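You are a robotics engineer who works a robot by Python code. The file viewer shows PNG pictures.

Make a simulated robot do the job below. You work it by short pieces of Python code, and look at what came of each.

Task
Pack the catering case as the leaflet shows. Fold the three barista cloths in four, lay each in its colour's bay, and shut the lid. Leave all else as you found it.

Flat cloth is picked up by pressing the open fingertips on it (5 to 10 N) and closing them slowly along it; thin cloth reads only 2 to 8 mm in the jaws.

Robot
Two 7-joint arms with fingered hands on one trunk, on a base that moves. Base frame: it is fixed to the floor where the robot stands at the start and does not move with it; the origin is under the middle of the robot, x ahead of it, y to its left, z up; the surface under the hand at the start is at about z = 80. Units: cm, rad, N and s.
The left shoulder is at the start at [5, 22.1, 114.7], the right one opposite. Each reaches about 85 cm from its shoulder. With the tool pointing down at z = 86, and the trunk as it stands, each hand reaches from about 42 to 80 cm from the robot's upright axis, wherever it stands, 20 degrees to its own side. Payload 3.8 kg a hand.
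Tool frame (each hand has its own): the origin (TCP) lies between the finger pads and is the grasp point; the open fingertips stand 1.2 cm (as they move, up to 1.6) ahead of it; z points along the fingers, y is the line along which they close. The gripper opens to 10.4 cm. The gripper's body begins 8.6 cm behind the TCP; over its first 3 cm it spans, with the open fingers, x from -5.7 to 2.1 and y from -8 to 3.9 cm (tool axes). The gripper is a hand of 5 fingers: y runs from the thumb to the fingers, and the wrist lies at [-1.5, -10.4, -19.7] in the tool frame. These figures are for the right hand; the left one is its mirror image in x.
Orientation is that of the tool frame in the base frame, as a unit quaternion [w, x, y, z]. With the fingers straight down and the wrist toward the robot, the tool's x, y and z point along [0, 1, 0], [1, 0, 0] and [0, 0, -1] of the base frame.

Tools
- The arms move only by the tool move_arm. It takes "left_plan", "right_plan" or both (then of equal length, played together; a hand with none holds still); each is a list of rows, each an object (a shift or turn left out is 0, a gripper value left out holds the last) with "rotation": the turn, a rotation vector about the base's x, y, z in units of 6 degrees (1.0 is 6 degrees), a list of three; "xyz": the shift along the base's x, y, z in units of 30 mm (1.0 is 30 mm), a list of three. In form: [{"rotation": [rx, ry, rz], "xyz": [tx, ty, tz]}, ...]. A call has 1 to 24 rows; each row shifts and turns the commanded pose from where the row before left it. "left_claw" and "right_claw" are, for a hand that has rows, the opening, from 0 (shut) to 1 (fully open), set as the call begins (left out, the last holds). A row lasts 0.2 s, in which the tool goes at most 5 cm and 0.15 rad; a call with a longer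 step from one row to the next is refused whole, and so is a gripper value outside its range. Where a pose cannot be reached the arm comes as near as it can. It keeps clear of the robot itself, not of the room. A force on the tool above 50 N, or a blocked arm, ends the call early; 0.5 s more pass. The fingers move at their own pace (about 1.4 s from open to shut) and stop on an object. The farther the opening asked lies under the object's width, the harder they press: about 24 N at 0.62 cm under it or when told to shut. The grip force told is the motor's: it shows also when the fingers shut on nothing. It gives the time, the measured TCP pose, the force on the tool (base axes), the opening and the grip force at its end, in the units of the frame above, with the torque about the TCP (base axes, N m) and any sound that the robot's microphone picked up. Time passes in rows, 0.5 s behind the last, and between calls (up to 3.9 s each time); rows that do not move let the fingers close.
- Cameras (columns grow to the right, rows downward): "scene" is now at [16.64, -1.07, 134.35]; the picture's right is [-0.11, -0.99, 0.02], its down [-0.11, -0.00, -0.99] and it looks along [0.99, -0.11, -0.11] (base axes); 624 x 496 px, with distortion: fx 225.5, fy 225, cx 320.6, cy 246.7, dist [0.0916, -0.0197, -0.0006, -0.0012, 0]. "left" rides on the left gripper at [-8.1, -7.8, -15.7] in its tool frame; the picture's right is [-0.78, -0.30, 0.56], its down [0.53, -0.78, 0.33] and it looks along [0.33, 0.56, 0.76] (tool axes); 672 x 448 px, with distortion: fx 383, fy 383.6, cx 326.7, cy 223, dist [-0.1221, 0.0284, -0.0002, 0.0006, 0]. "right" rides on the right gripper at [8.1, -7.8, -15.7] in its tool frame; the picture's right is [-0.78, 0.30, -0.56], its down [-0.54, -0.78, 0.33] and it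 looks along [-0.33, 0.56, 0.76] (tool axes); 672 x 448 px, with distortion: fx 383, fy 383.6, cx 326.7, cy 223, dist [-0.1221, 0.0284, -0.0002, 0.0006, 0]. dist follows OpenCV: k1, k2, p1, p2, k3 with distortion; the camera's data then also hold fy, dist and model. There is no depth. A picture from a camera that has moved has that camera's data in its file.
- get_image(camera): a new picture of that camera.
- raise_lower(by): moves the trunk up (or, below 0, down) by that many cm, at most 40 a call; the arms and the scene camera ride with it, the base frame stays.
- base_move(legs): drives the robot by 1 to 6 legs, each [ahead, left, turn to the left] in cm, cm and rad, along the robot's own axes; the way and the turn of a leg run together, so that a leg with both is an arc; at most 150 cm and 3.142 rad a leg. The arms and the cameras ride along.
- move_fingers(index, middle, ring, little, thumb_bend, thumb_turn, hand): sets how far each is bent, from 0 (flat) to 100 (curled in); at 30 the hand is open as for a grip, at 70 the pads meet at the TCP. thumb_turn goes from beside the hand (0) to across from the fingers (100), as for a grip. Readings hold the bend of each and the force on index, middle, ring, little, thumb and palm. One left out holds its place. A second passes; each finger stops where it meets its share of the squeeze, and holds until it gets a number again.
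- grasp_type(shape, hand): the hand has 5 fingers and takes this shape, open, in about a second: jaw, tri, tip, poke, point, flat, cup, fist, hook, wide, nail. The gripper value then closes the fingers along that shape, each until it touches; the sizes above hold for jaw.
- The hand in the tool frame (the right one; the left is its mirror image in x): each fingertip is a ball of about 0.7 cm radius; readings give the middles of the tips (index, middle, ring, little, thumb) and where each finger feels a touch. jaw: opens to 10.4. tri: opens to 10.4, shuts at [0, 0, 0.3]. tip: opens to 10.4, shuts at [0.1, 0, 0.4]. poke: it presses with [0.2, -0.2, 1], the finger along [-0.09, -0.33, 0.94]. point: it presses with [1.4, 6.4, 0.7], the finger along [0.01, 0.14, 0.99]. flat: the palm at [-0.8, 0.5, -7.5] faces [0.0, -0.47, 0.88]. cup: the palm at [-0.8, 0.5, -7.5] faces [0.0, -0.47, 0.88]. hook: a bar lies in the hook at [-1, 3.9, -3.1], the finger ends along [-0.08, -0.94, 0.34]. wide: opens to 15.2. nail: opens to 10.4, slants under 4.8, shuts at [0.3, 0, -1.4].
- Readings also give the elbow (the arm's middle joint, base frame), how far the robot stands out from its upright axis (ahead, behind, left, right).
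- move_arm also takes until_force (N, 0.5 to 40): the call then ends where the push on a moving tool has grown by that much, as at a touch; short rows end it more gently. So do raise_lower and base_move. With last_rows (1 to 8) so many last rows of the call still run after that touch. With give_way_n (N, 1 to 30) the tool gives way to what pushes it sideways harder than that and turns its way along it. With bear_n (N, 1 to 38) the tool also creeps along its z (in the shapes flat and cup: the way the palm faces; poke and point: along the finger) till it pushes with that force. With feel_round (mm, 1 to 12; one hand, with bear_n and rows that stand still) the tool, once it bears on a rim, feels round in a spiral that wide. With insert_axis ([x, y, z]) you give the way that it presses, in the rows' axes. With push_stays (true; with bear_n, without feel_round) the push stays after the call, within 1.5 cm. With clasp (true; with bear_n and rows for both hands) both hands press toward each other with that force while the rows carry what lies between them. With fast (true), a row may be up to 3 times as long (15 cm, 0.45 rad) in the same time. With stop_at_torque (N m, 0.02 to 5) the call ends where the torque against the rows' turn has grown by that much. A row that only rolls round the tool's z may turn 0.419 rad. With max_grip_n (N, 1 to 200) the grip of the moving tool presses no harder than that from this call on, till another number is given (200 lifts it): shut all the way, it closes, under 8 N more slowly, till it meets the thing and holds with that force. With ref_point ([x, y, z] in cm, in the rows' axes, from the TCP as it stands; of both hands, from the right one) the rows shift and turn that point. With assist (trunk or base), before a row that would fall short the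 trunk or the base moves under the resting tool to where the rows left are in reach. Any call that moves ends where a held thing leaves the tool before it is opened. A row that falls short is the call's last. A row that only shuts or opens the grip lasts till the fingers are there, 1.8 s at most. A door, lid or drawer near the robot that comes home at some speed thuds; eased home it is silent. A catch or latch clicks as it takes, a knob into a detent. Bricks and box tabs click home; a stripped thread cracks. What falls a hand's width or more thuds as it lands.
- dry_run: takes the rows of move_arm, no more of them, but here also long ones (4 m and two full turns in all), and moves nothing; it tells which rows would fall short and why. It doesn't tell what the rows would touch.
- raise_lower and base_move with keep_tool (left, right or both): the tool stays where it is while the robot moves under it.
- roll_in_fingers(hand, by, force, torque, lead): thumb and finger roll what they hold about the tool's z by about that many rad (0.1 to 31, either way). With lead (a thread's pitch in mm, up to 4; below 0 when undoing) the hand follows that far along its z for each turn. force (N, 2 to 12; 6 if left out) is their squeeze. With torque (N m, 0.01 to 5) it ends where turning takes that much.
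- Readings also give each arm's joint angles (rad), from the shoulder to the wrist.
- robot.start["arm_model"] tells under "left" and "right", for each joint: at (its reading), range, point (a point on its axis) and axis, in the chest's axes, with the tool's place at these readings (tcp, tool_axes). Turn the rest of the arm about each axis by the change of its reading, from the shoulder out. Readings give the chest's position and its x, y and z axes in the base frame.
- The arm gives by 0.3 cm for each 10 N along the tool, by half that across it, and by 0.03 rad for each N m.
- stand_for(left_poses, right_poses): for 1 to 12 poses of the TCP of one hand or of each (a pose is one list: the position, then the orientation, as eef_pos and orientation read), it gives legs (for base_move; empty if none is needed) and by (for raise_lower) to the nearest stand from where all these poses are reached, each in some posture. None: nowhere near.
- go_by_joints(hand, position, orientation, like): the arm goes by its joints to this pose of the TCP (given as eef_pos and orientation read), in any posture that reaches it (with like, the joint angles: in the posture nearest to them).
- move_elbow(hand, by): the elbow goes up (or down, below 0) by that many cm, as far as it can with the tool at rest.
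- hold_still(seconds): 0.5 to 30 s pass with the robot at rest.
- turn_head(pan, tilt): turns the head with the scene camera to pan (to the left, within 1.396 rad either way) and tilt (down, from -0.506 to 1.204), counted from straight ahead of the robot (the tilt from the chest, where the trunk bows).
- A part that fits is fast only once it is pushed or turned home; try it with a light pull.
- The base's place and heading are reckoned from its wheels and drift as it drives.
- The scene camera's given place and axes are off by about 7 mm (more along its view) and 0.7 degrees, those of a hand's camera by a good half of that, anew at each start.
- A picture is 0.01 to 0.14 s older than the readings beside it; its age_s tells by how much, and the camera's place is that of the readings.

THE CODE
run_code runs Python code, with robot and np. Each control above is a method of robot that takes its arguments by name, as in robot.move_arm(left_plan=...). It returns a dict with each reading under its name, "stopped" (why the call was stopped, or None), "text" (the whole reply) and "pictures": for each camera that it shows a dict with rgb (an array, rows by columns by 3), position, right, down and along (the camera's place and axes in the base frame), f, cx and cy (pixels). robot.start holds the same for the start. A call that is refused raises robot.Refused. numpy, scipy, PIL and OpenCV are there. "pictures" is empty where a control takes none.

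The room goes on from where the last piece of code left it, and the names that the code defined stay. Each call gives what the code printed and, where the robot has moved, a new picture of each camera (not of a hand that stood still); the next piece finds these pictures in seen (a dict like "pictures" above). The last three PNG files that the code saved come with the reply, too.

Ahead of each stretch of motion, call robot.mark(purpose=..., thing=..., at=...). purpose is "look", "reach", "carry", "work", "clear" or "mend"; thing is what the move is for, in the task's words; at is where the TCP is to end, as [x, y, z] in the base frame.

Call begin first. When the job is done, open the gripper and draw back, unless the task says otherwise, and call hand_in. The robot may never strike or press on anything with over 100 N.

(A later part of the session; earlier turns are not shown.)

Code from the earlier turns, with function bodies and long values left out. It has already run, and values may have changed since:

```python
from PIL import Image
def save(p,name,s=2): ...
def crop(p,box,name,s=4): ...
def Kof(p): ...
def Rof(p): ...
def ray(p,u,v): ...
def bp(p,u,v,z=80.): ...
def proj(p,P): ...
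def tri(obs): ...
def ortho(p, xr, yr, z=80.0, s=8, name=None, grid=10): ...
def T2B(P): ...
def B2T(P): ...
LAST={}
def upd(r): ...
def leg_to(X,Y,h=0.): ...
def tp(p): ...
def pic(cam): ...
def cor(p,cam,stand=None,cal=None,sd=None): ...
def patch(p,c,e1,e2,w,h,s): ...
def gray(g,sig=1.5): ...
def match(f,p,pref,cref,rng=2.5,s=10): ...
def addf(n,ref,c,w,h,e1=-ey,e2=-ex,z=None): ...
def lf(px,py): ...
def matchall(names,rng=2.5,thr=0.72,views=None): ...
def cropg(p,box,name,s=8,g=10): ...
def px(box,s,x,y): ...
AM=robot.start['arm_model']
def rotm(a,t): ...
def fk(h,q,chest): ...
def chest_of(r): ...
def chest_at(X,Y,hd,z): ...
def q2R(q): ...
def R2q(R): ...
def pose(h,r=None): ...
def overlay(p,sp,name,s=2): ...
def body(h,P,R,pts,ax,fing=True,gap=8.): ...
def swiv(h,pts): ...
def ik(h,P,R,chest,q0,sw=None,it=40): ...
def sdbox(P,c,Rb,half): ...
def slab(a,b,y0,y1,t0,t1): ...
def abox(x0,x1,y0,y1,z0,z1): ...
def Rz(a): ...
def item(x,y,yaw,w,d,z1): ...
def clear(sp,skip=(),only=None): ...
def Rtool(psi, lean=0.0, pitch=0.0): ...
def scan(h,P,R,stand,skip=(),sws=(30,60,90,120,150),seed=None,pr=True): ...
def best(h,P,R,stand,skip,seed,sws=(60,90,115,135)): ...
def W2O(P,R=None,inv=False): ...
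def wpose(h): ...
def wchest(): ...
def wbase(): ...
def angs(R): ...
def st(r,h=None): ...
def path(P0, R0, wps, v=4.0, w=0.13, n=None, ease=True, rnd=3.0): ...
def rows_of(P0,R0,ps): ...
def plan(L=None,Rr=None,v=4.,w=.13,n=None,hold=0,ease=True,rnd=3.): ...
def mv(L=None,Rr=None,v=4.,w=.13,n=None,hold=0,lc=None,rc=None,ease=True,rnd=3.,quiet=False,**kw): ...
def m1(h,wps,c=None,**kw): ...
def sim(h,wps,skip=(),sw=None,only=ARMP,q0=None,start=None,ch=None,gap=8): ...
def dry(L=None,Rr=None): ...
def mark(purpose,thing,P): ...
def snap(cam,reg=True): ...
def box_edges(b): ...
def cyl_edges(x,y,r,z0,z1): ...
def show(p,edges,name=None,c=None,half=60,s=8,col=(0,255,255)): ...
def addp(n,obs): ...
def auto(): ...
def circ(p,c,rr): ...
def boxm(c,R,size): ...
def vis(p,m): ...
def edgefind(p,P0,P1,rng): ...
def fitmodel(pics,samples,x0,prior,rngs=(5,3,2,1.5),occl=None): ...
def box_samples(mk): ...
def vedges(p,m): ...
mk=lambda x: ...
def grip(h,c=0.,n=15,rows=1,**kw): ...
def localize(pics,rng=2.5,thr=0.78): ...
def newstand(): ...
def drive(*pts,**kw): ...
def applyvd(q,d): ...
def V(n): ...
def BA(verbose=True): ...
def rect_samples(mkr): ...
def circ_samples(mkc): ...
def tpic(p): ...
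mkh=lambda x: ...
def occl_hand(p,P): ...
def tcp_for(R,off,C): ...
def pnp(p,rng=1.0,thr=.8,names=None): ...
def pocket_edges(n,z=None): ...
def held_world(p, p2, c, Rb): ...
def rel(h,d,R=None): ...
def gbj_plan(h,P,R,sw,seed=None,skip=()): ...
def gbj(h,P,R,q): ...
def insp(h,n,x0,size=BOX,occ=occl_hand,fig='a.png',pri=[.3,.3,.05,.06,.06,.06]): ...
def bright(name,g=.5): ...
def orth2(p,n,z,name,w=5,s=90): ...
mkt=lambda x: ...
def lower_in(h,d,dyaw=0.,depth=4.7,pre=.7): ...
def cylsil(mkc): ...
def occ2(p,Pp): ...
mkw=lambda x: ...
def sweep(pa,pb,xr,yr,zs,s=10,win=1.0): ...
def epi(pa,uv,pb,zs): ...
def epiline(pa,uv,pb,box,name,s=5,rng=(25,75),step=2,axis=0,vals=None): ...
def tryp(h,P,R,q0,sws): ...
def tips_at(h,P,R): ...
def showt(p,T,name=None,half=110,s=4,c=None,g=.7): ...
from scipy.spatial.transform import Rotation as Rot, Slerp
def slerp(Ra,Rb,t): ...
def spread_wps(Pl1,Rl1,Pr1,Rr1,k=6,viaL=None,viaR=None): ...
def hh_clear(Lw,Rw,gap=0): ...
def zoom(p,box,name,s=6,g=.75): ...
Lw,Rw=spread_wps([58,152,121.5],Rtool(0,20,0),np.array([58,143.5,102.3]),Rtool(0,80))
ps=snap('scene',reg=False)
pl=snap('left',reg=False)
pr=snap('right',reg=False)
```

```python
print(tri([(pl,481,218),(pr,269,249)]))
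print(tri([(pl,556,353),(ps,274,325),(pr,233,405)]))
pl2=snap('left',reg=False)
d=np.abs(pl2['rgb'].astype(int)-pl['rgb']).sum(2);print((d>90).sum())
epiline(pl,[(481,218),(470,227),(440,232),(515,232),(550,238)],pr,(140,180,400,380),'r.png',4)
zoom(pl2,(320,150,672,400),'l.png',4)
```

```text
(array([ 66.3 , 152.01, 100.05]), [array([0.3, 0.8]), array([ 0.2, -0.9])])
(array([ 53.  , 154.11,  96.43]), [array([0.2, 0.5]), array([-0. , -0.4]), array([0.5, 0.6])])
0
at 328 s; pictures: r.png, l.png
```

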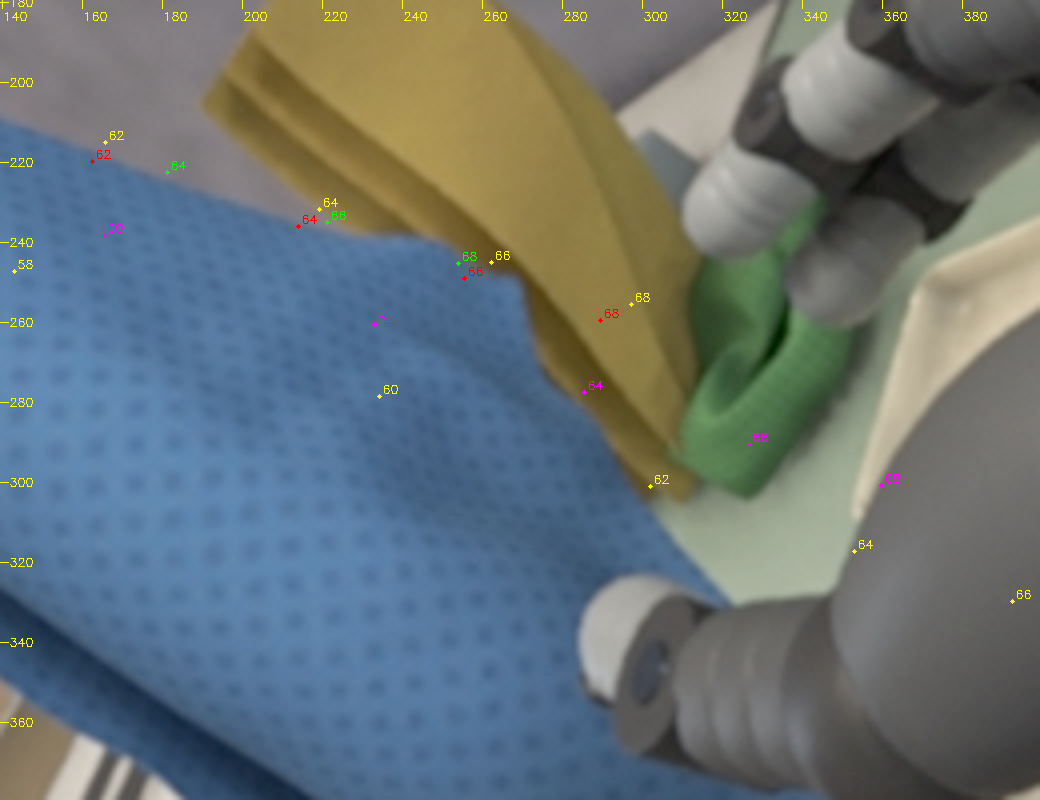

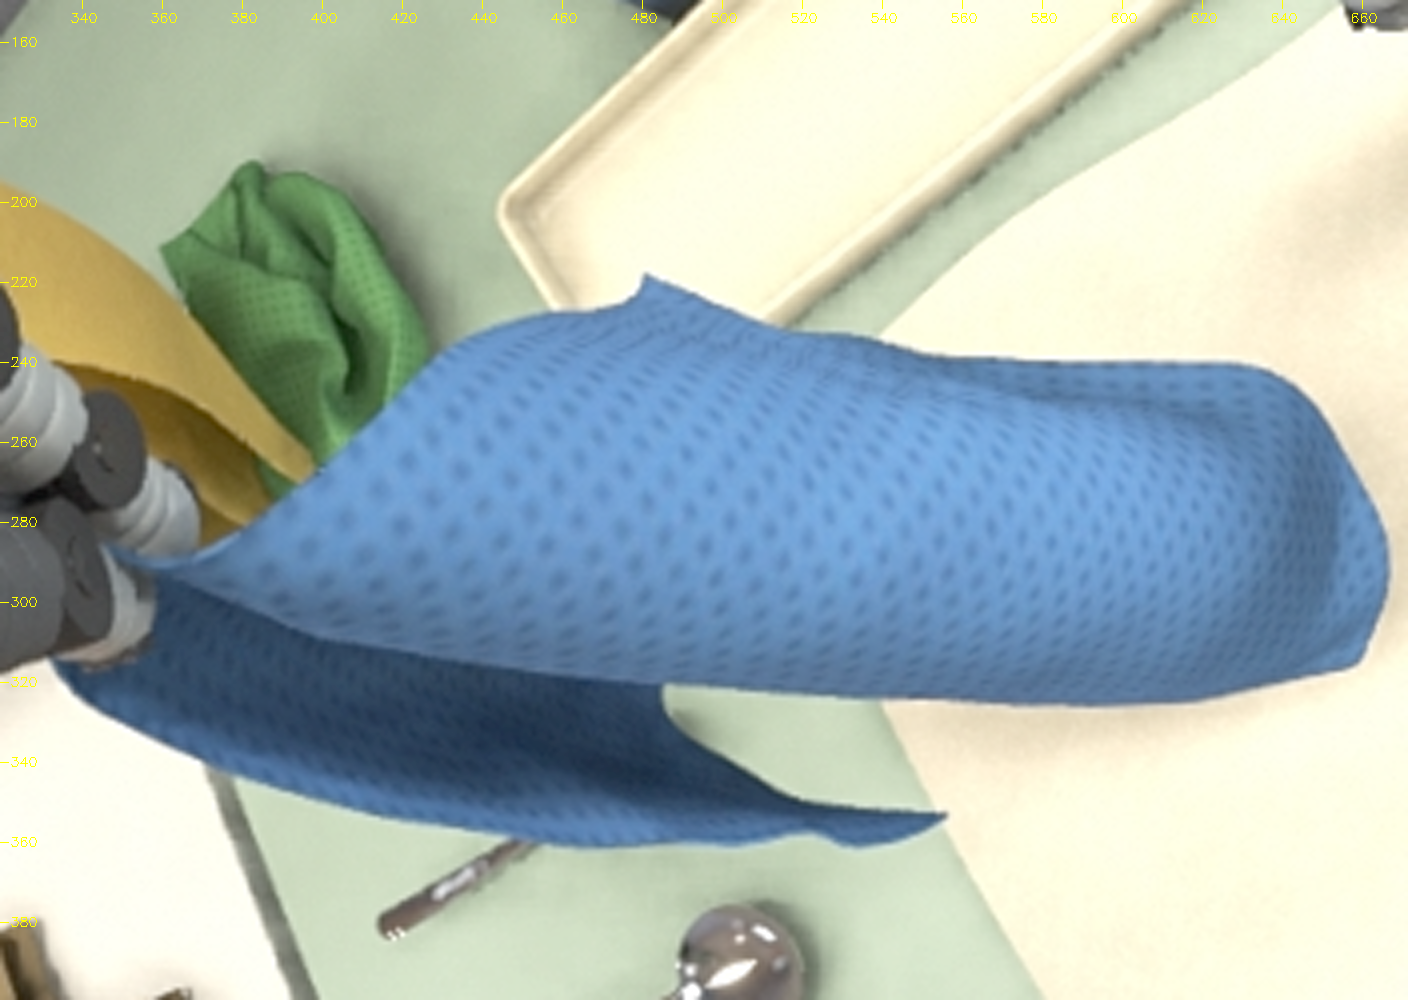

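```python
Rz=lambda a:Rot.from_euler('z',a,degrees=True).as_matrix()
PL,RL=wpose('left');a=-105
c=PL+Rz(a)@(np.array([66.3,152.01,100.05])-PL);print(c)
Rr1=Rtool(20,90);Pp=c-5.0*Rr1[:,2]+[0,0,1.2];print(Pp)
Lw=[(PL,Rz(a/2)@RL),(PL,Rz(a)@RL)];Rw=[(Pp,Rr1)]
sim('left',Lw);sim('right',Rw+[(c+1.5*Rr1[:,2],Rr1)]);hh_clear(Lw,Rw,4)
mark('mend','blue cloth: turn its free corner to the right hand',Pp)
r=mv(L=Lw,Rr=Rw,v=2.5,w=.11,hold=3)
```

```text
[ 55.43 144.48 100.05]
[ 57.14 139.78 101.25]
sim left worst (38.1, 'elbow', 'table', array([ 58. , 152.4, 121.5])) err 0.0 q [ 1.55  0.63 -0.98  1.41  1.83 -1.5  -1.11] sw 64
sim right worst (13.9, 'wrist', 'table', array([ 54.9, 145.9, 100. ])) err 0.02 q [ 1.37  0.62 -1.98  1.34 -2.43 -0.75 -0.96] sw 107
hand-hand (np.float64(19.5), 'fing', 'fing', 22) dist 23.9 25.6
t 332.1 stopped: None | base [  4.24 144.1   -0.02] chest [  2.6 143.6 124.6]
  left [ 57.9  152.39 121.53] [-104.1  -20.2    0.1] F [ 0.1 -1.1  0.3] gap 0.0 grip 20.1 ff [0.0, 0.1, 0.0, 0.0, 0.0, 0.0] 
     q [ 1.55  0.63 -0.97  1.42  1.83 -1.5  -1.1 ] sw 63 clr (37.9, 'elbow', 'table')
  right [ 57.25 139.66 101.38] [ 19.9 -89.8  -0.1] F [-1.2 -0.1  0.6] gap 4.29 grip 0.0 ff [0.1, 0.1, 0.0, 0.0, 0.1, 0.0] 
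     q [ 1.43  0.68 -2.04  1.26 -2.49 -0.88 -0.83] sw 113 clr (15.0, 'wrist', 'table')
  > left joints allow a turn about the tool's z of: [1.92, -3.84]
  > right joints allow a turn about the tool's z of: [1.222, -0.873]
  > stops so far: 1
at 332 s; pictures: scene, right, left
```

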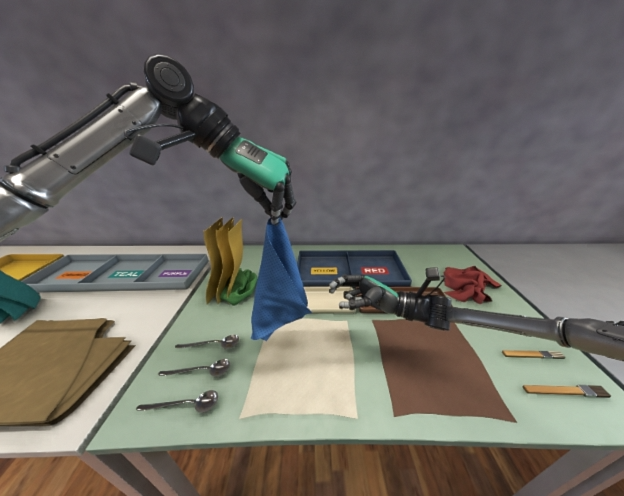

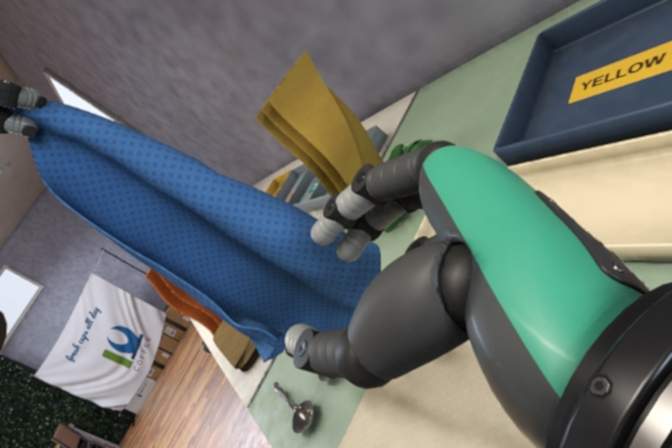

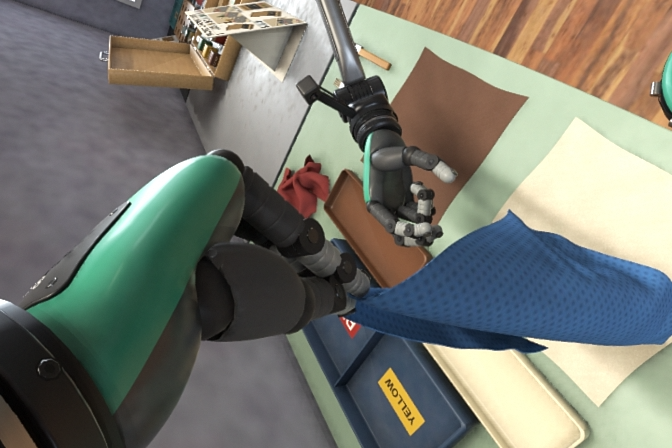

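```python
ps=snap('scene',reg=False);pl=snap('left',reg=False);pr=snap('right',reg=False)
zoom(ps,(230,190,380,370),'s.png',6);zoom(pl,(320,120,672,400),'l.png',4);zoom(pr,(100,150,420,448),'r.png',4)
print(proj(pl,c),proj(pr,c),proj(ps,c))
```

```text
[[486.98 219.32]] [[296.3  312.18]] [[315.68 304.53]]
at 335 s; pictures: s.png, l.png, r.png
```

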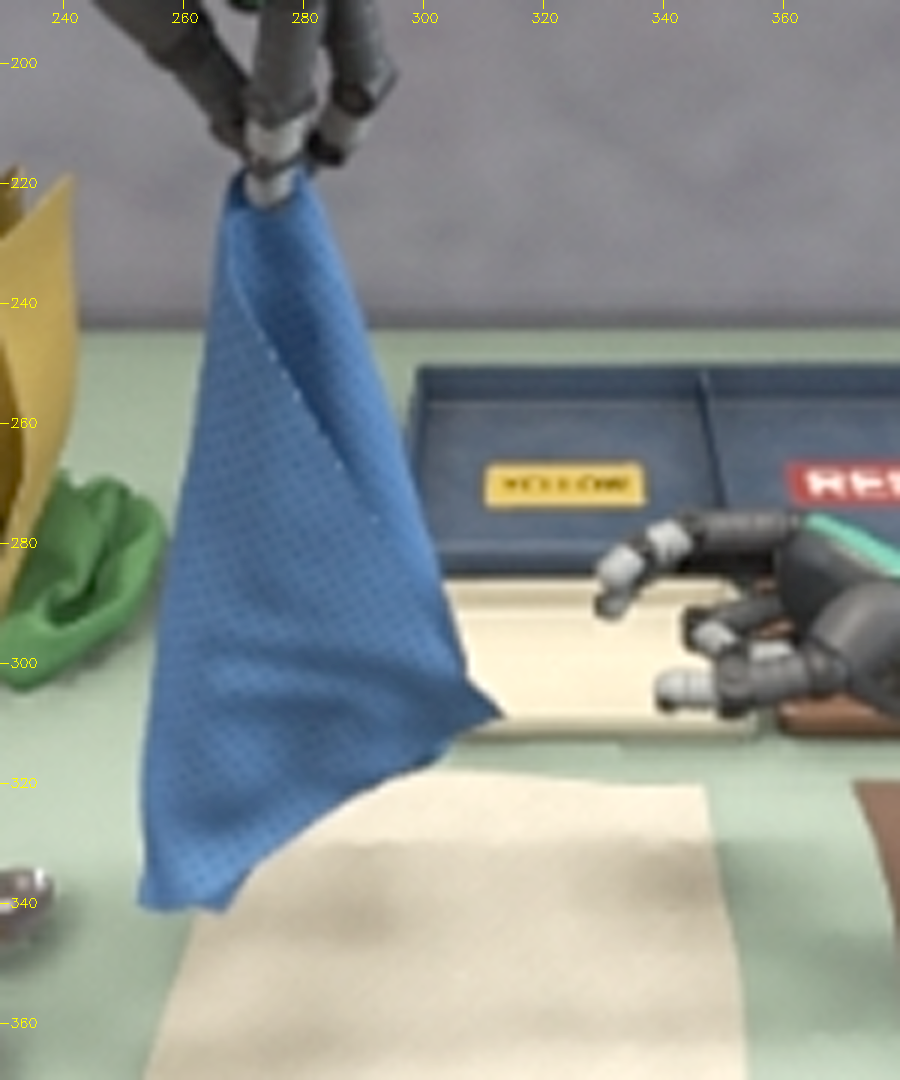

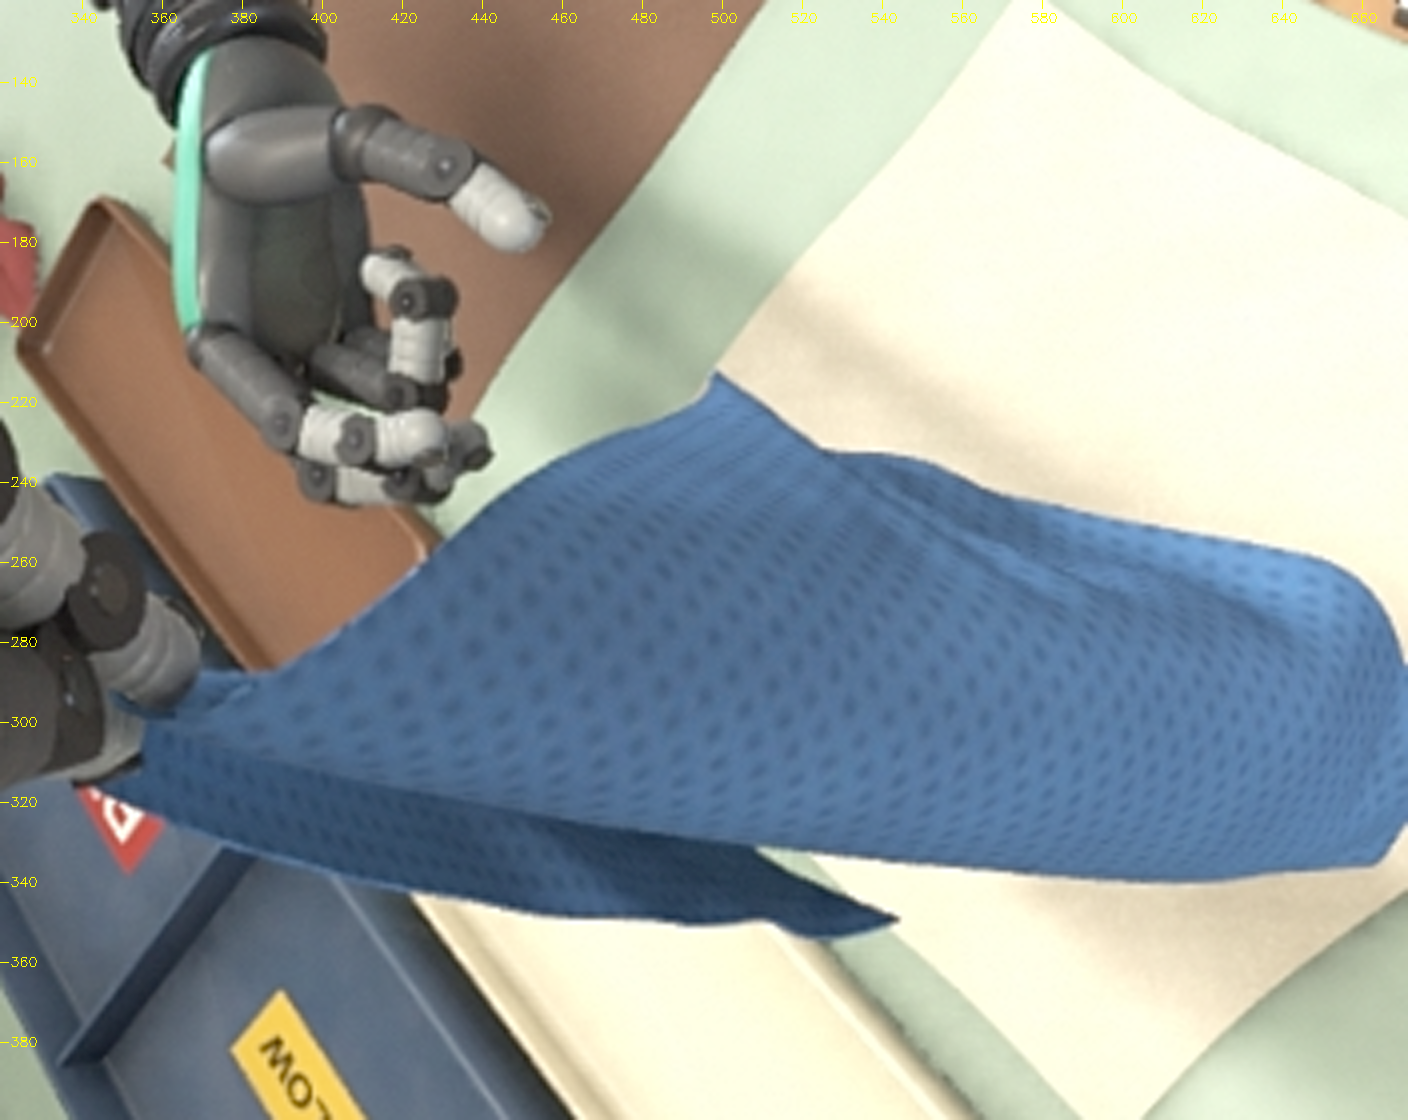

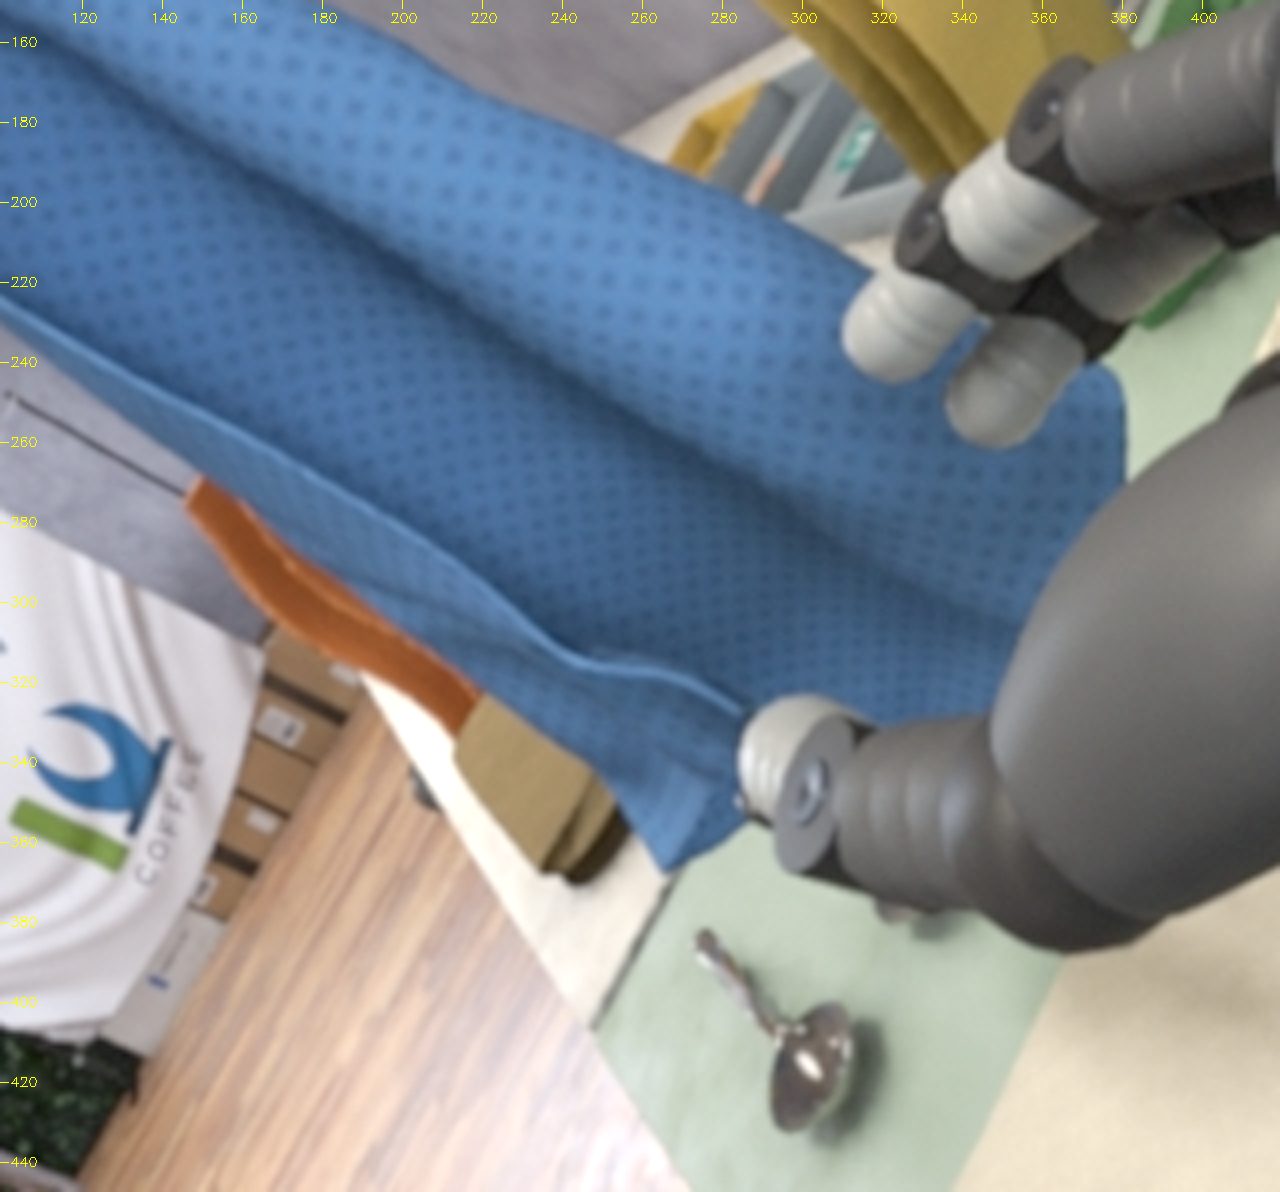

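```python
c,e=tri([(pl,498,213),(ps,313.5,309)]);print(c,e,proj(pr,c))
print(tri([(pl,488,221),(ps,307.5,302.5)]), tri([(pl,525,232),(ps,304,314)]))
Rr1=Rtool(12,90);Pt=c+[0,0,1.1]+1.9*Rr1[:,2];print(Pt)
T=tips_at('right',Pt,Rr1)
a=showt(pl,T,None,half=70,s=6);b=showt(pr,T,None,half=70,s=6);Image.fromarray(np.hstack([a,b])).save('a.png')
showt(ps,T,'s.png',half=35,s=10)
a=zoom(pl,(300,240,420,340),'l.png',7);b=zoom(pr,(0,70,120,170),'l.png',7);Image.fromarray(np.hstack([a,b])).save('l.png')
```

```text
[ 54.32 144.93  99.82] [array([0.5, 0.1]), array([ 0.1, -0.1])] [[288.08 328.42]]
(array([ 54.78, 146.02, 101.81]), [array([4.9, 0.1]), array([ 1.3, -1.4])]) (array([ 54.52, 147.25,  97.89]), [array([-0.5,  0. ]), array([-0.1,  0.1])])
[ 53.93 146.79 100.92]
at 335 s; pictures: a.png, s.png, l.png
```

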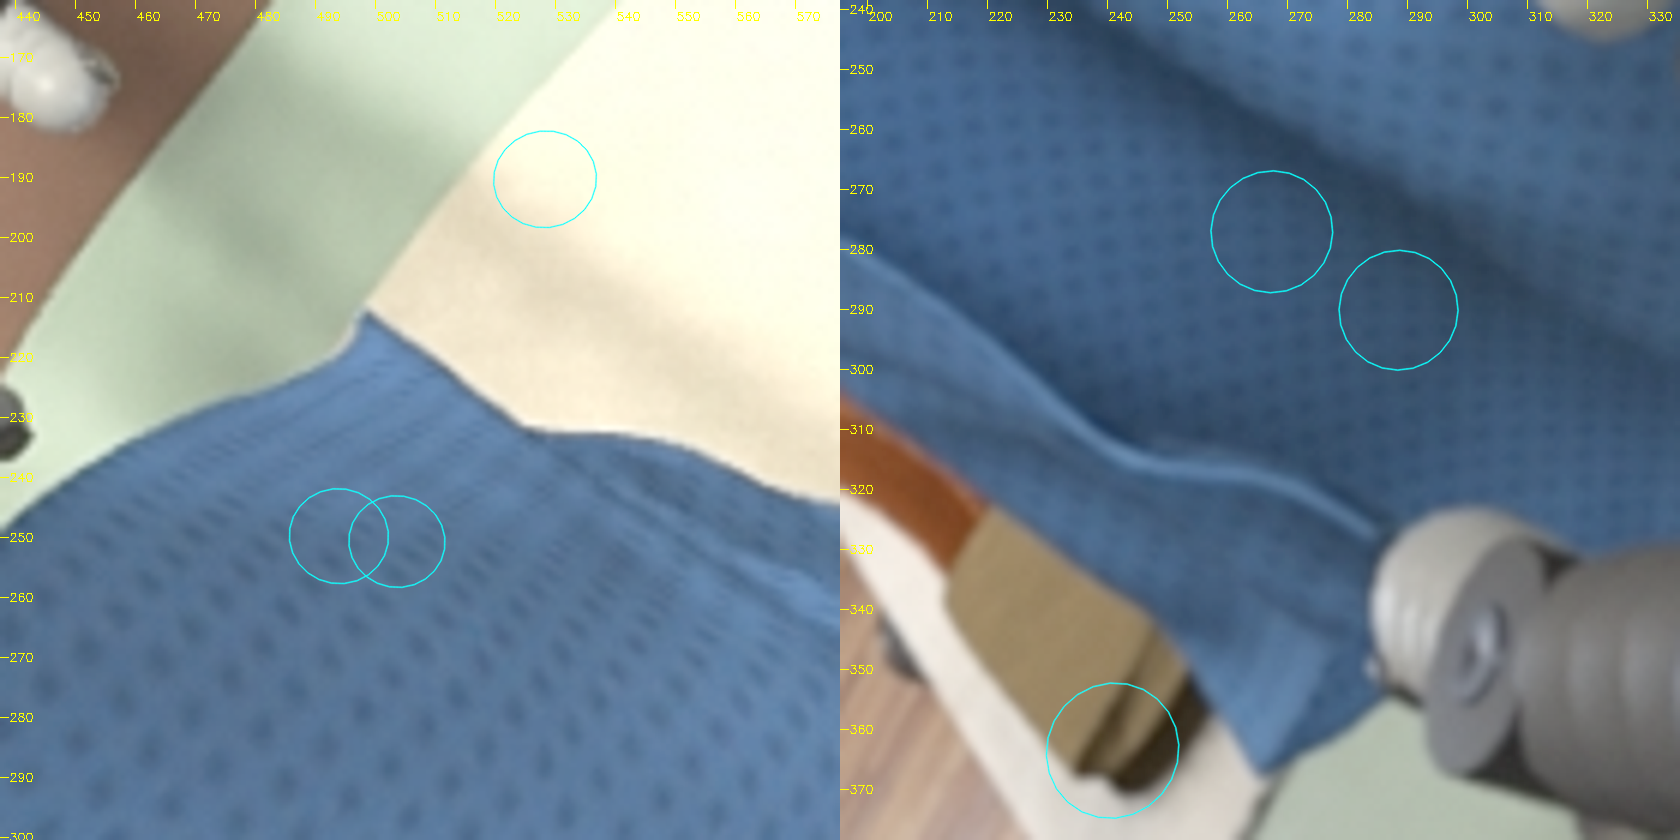

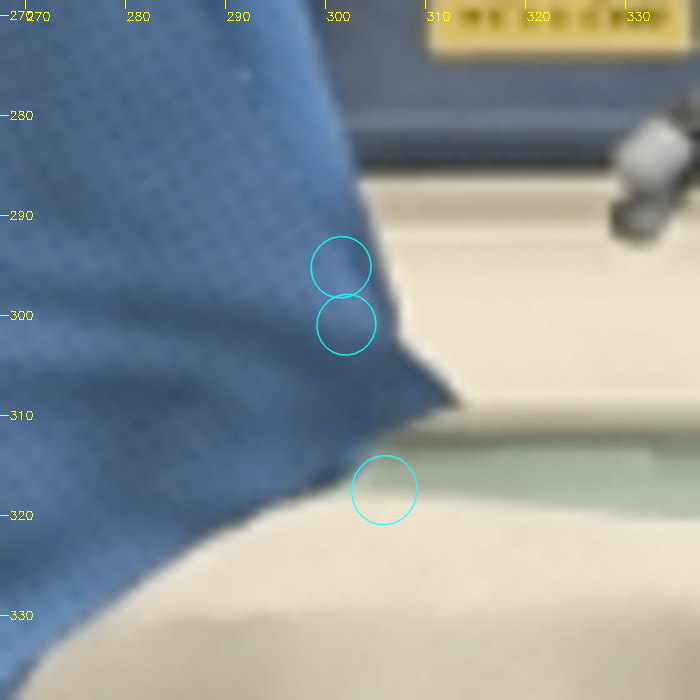

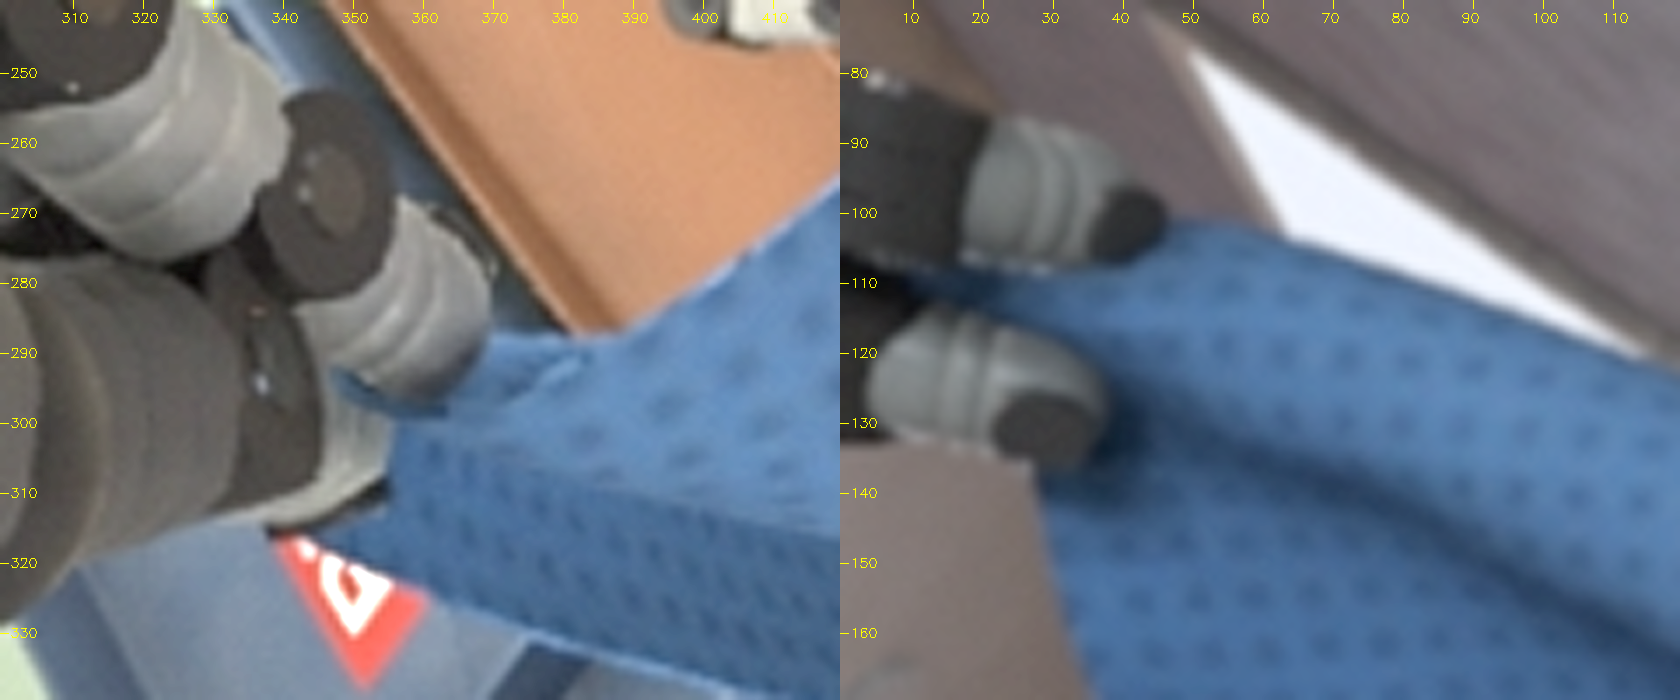

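```python
Rr1=Rtool(10,82);Pt=np.array([54.4,147.0,100.5])
mark('reach','free corner of the blue cloth',Pt)
r=m1('right',[(Pt-3.5*Rr1[:,2],Rr1),(Pt,Rr1)],v=2.0)
r=grip('right',n=20,rows=3)
pl=snap('left',reg=False); ps=snap('scene',reg=False); pr=snap('right',reg=False)
a=zoom(pl,(440,160,580,300),'l.png',6);b=zoom(pr,(240,220,380,360),'l.png',6);Image.fromarray(np.hstack([a,b])).save('l.png')
zoom(ps,(240,200,380,360),'s.png',6)
```

```text
t 336.7 stopped: None | base [  4.24 144.1   -0.02] chest [  2.6 143.6 124.6]
  right [ 54.27 147.18 100.46] [ 10.6 -82.    0.1] F [ 0.  -0.3 -0.2] gap 4.29 grip 0.0 ff [0.2, 0.1, 0.1, 0.1, 0.1, 0.1] 
     q [ 1.3   0.75 -1.8   1.62 -2.31 -0.36 -1.25] sw 97 clr (16.3, 'hand', 'table')
  > right joints allow a turn about the tool's z of: [0.873, -1.571]
  > stops so far: 1
t 339.0 stopped: None | base [  4.24 144.1   -0.02] chest [  2.6 143.6 124.6]
  right [ 54.3  147.18 100.42] [ 10.6 -82.    0.1] F [ 0.3 -0.1  0.3] gap 0.0 grip 19.5 ff [0.0, 0.0, 0.1, 0.0, 0.0, 0.1] 
     q [ 1.3   0.75 -1.81  1.62 -2.31 -0.36 -1.25] sw 97 clr (16.2, 'hand', 'table')
  > right joints allow a turn about the tool's z of: [0.873, -1.571]
  > stops so far: 1
  tips [[0.85, 0.17, 0.38], [-1.21, 0.19, 0.44], [-2.53, -0.67, -5.68], [-3.52, -0.89, -6.39], [-0.1, -0.62, 0.44]]
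at 341 s; pictures: scene, right, l.png, s.png
```

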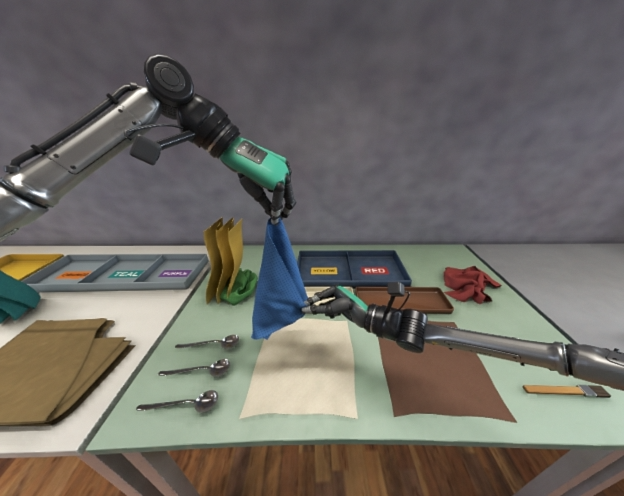

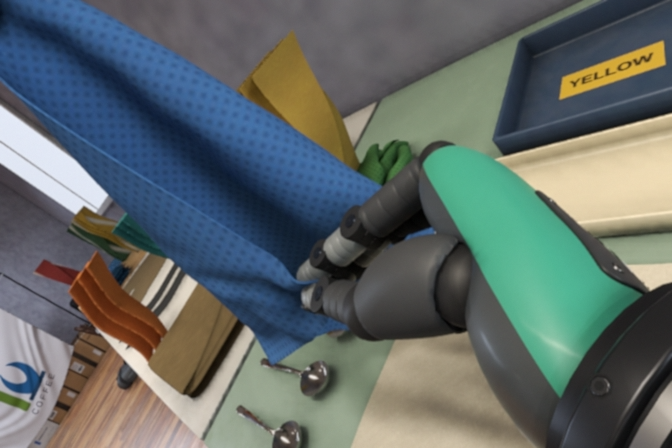

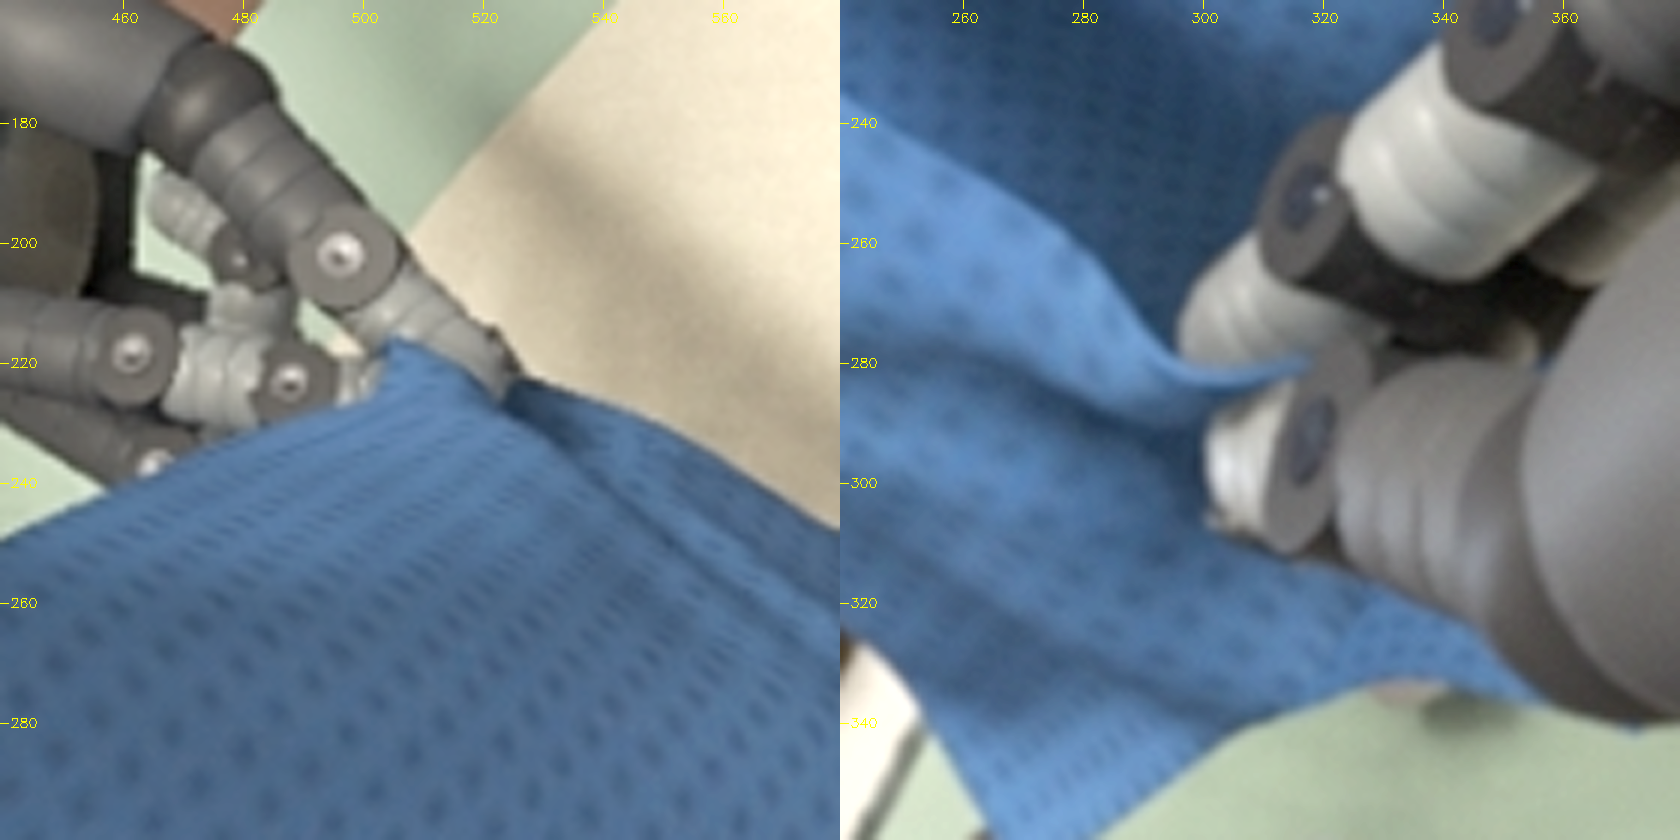

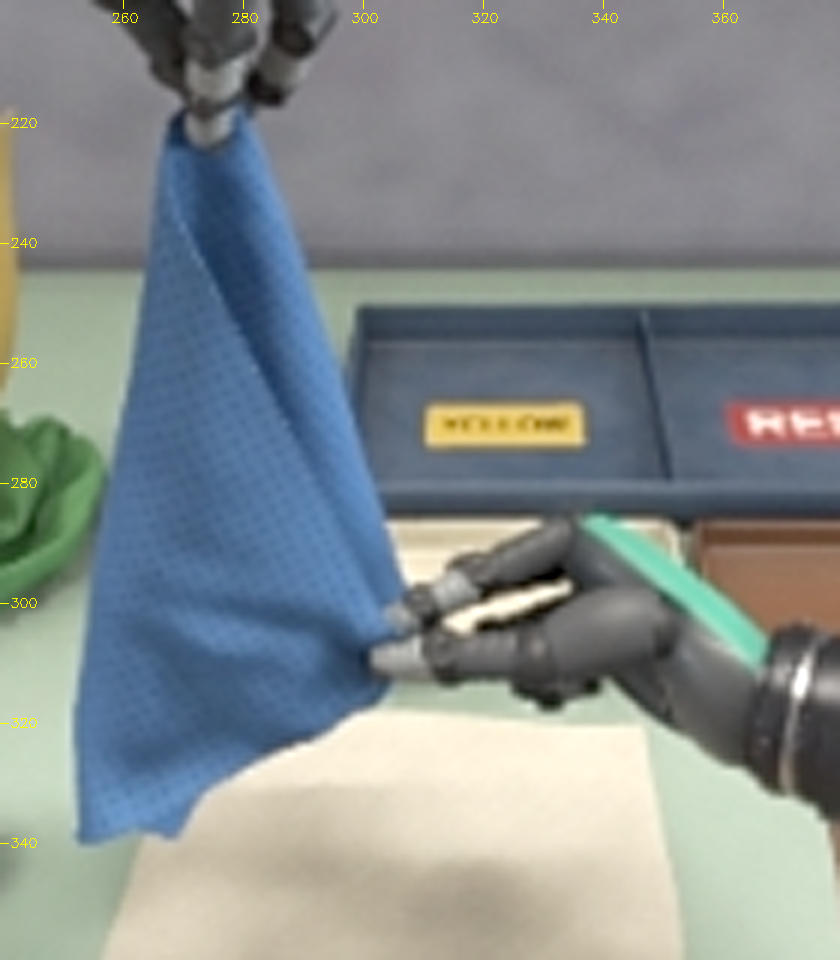

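```python
Lw,Rw=spread_wps([58,155.1,114.],Rtool(0,-20),np.array([58,133.1,114.]),Rtool(0,20))
sim('left',Lw);sim('right',Rw);hh_clear(Lw,Rw)
mark('work','blue cloth: spread it between both hands',Lw[-1][0])
r=mv(L=Lw,Rr=Rw,v=2.5,w=.12,hold=2)
ps=snap('scene',reg=False);pl=snap('left',reg=False);pr=snap('right',reg=False)
zoom(ps,(230,200,410,370),'s.png',6)
```

```text
sim left worst (36.1, 'hand', 'table', array([ 58. , 155.1, 114. ])) err 0.03 q [ 1.44  0.91 -1.13  1.87  1.19 -1.25  1.07] sw 75
sim right worst (17.4, 'hand', 'table', array([ 54.5, 145.8, 101.1])) err 8.58 q [ 2.56  0.61 -2.52  1.86 -1.31  0.51 -2.  ] sw 133
hand-hand (np.float64(12.4), 'cam', 'cam', 23) dist 20.9 22.0
t 344.0 stopped: None | base [  4.24 144.1   -0.02] chest [  2.6 143.8 124.9]
  left [ 58.14 155.3  118.28] [-44.2   3.5   9.7] F [ 0.9 -0.6 -0.4] gap 0.0 grip 20.2 ff [0.0, 0.0, 0.0, 0.1, 0.1, 0.0] 
     q [ 1.44  0.88 -1.02  1.72  1.54 -1.18  0.05] sw 70 clr (37.1, 'elbow', 'table')
  right [ 56.25 137.96 106.91] [  4.4 -47.6  -1.3] F [ 0.6 -0.1 -0.3] gap 0.0 grip 19.8 ff [0.0, 0.0, 0.1, 0.1, 0.0, 0.0] 
     q [ 2.28  0.71 -2.57  1.89 -2.38 -0.05 -0.9 ] sw 130 clr (26.6, 'hand', 'table')
  > right hand out of reach, approached as far as the arm can: row 10 (row 10: joint 3 at its end (1 is at the shoulder); short by 0.5 cm and 0.017 rad)
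  > left joints allow a turn about the tool's z of: [1.745, -3.142]
  > right joints allow a turn about the tool's z of: [0.0, -2.793]
  > stops so far: 1
at 346 s; pictures: scene, right, left, s.png
```

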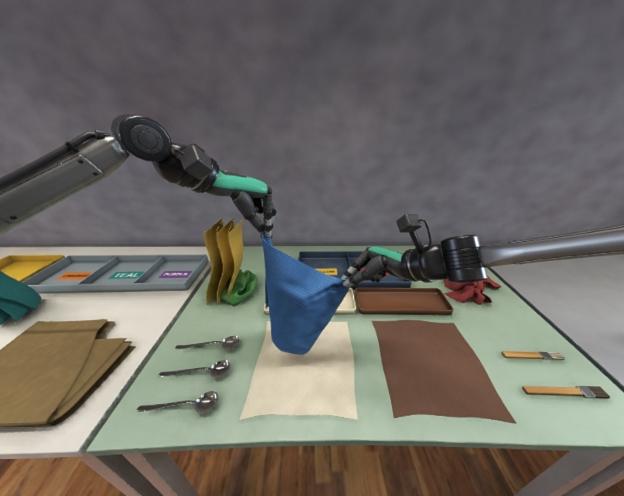

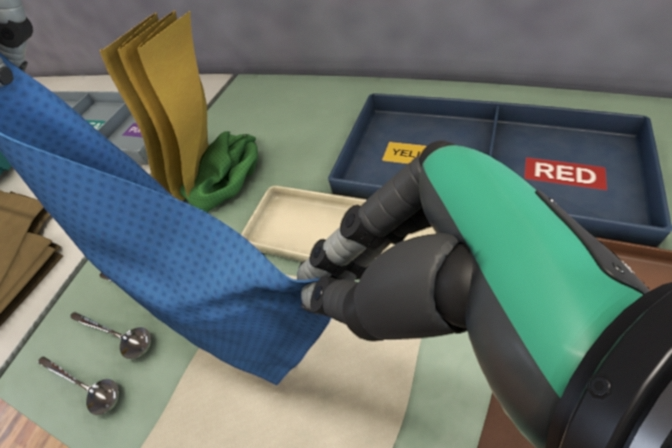

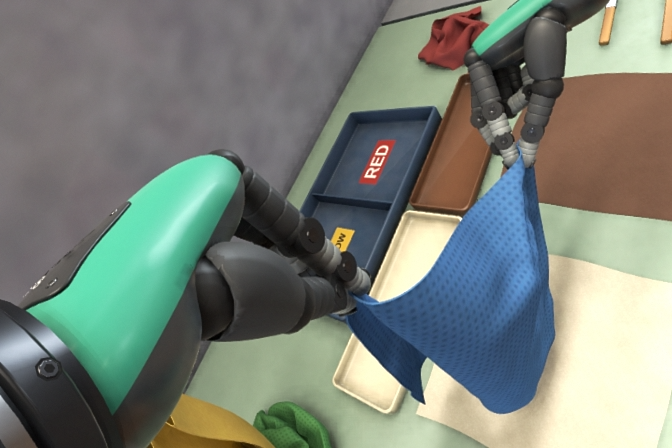

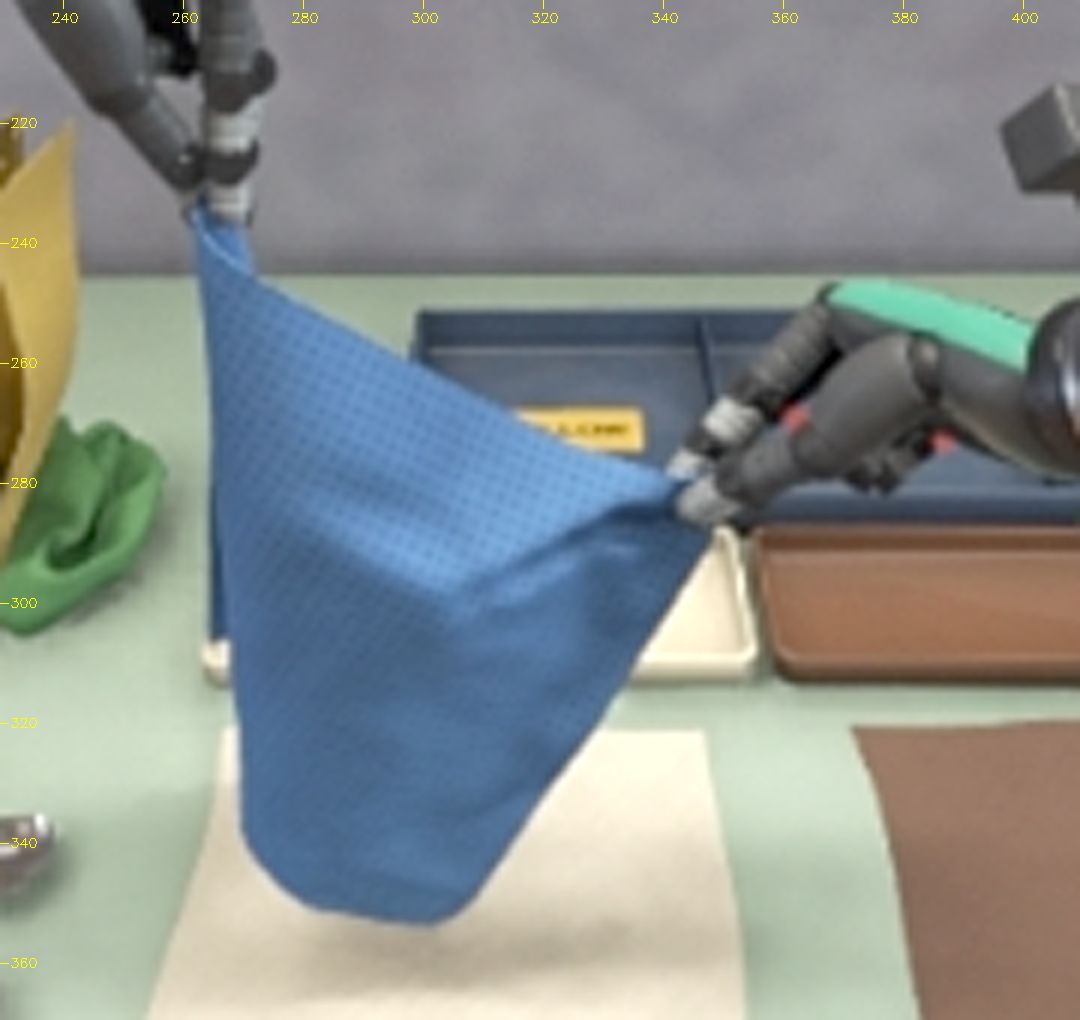

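```python
q=np.array(LAST['right_joint angles']);P,R=wpose('right');ch=wchest()
for sw in (130,125,120,110,100,90,80,70,60):
    q,ep,er=ik('right',P,R,ch,q,np.radians(sw));F=fk('right',q,ch);print(sw,np.round(q,2),round(ep,2),round(er,3),'elbow',np.round(F[2][3],1))
    if sw in(110,90,70): sim('right',[(np.array([58,133.1,114.]),Rtool(0,20))],q0=q)
```

```text
130 [ 2.28  0.71 -2.57  1.89 -2.42 -0.05 -0.86] 0.02 0.001 elbow [ 26.1 103.8 137.1]
125 [ 2.25  0.75 -2.52  1.89 -2.86 -0.03 -0.46] 0.06 0.012 elbow [ 25.9 102.9 136. ]
120 [ 2.21  0.78 -2.49  1.9  -2.86 -0.02 -0.49] 0.17 0.033 elbow [ 25.8 102.2 135. ]
110 [ 1.99  0.92 -2.17  1.89 -1.49  0.23 -2.01] 0.01 0.0 elbow [ 25.2  99.8 130.3]
sim right worst (28.0, 'hand', 'table', array([ 56.5, 137.3, 107.9])) err 0.0 q [ 2.32  0.8  -2.21  1.86 -1.56  0.73 -1.94] sw 116
100 [ 1.76  0.98 -1.89  1.89 -1.61  0.37 -2.  ] 0.0 0.0 elbow [ 24.7  98.8 126.4]
90 [ 1.49  1.01 -1.57  1.89 -1.7   0.5  -2.02] 0.0 0.0 elbow [ 24.2  98.4 122.4]
sim right worst (28.0, 'hand', 'table', array([ 56.5, 137.3, 107.9])) err 0.0 q [ 1.8   0.91 -1.57  1.86 -1.82  1.05 -1.99] sw 91
80 [ 1.22  0.98 -1.25  1.89 -1.78  0.63 -2.06] 0.0 0.0 elbow [ 23.6  98.8 118.4]
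70 [ 0.99  0.92 -0.98  1.89 -1.85  0.76 -2.11] 0.0 0.0 elbow [ 23.1  99.8 114.5]
sim right worst (28.0, 'hand', 'table', array([ 56.5, 137.3, 107.9])) err 0.0 q [ 1.35  0.83 -1.04  1.86 -2.01  1.3  -2.09] sw 71
60 [ 0.82  0.82 -0.75  1.89 -1.92  0.89 -2.17] 0.0 0.0 elbow [ 22.7 101.5 110.9]
at 346 s; pictures: none, as the robot has not moved
```

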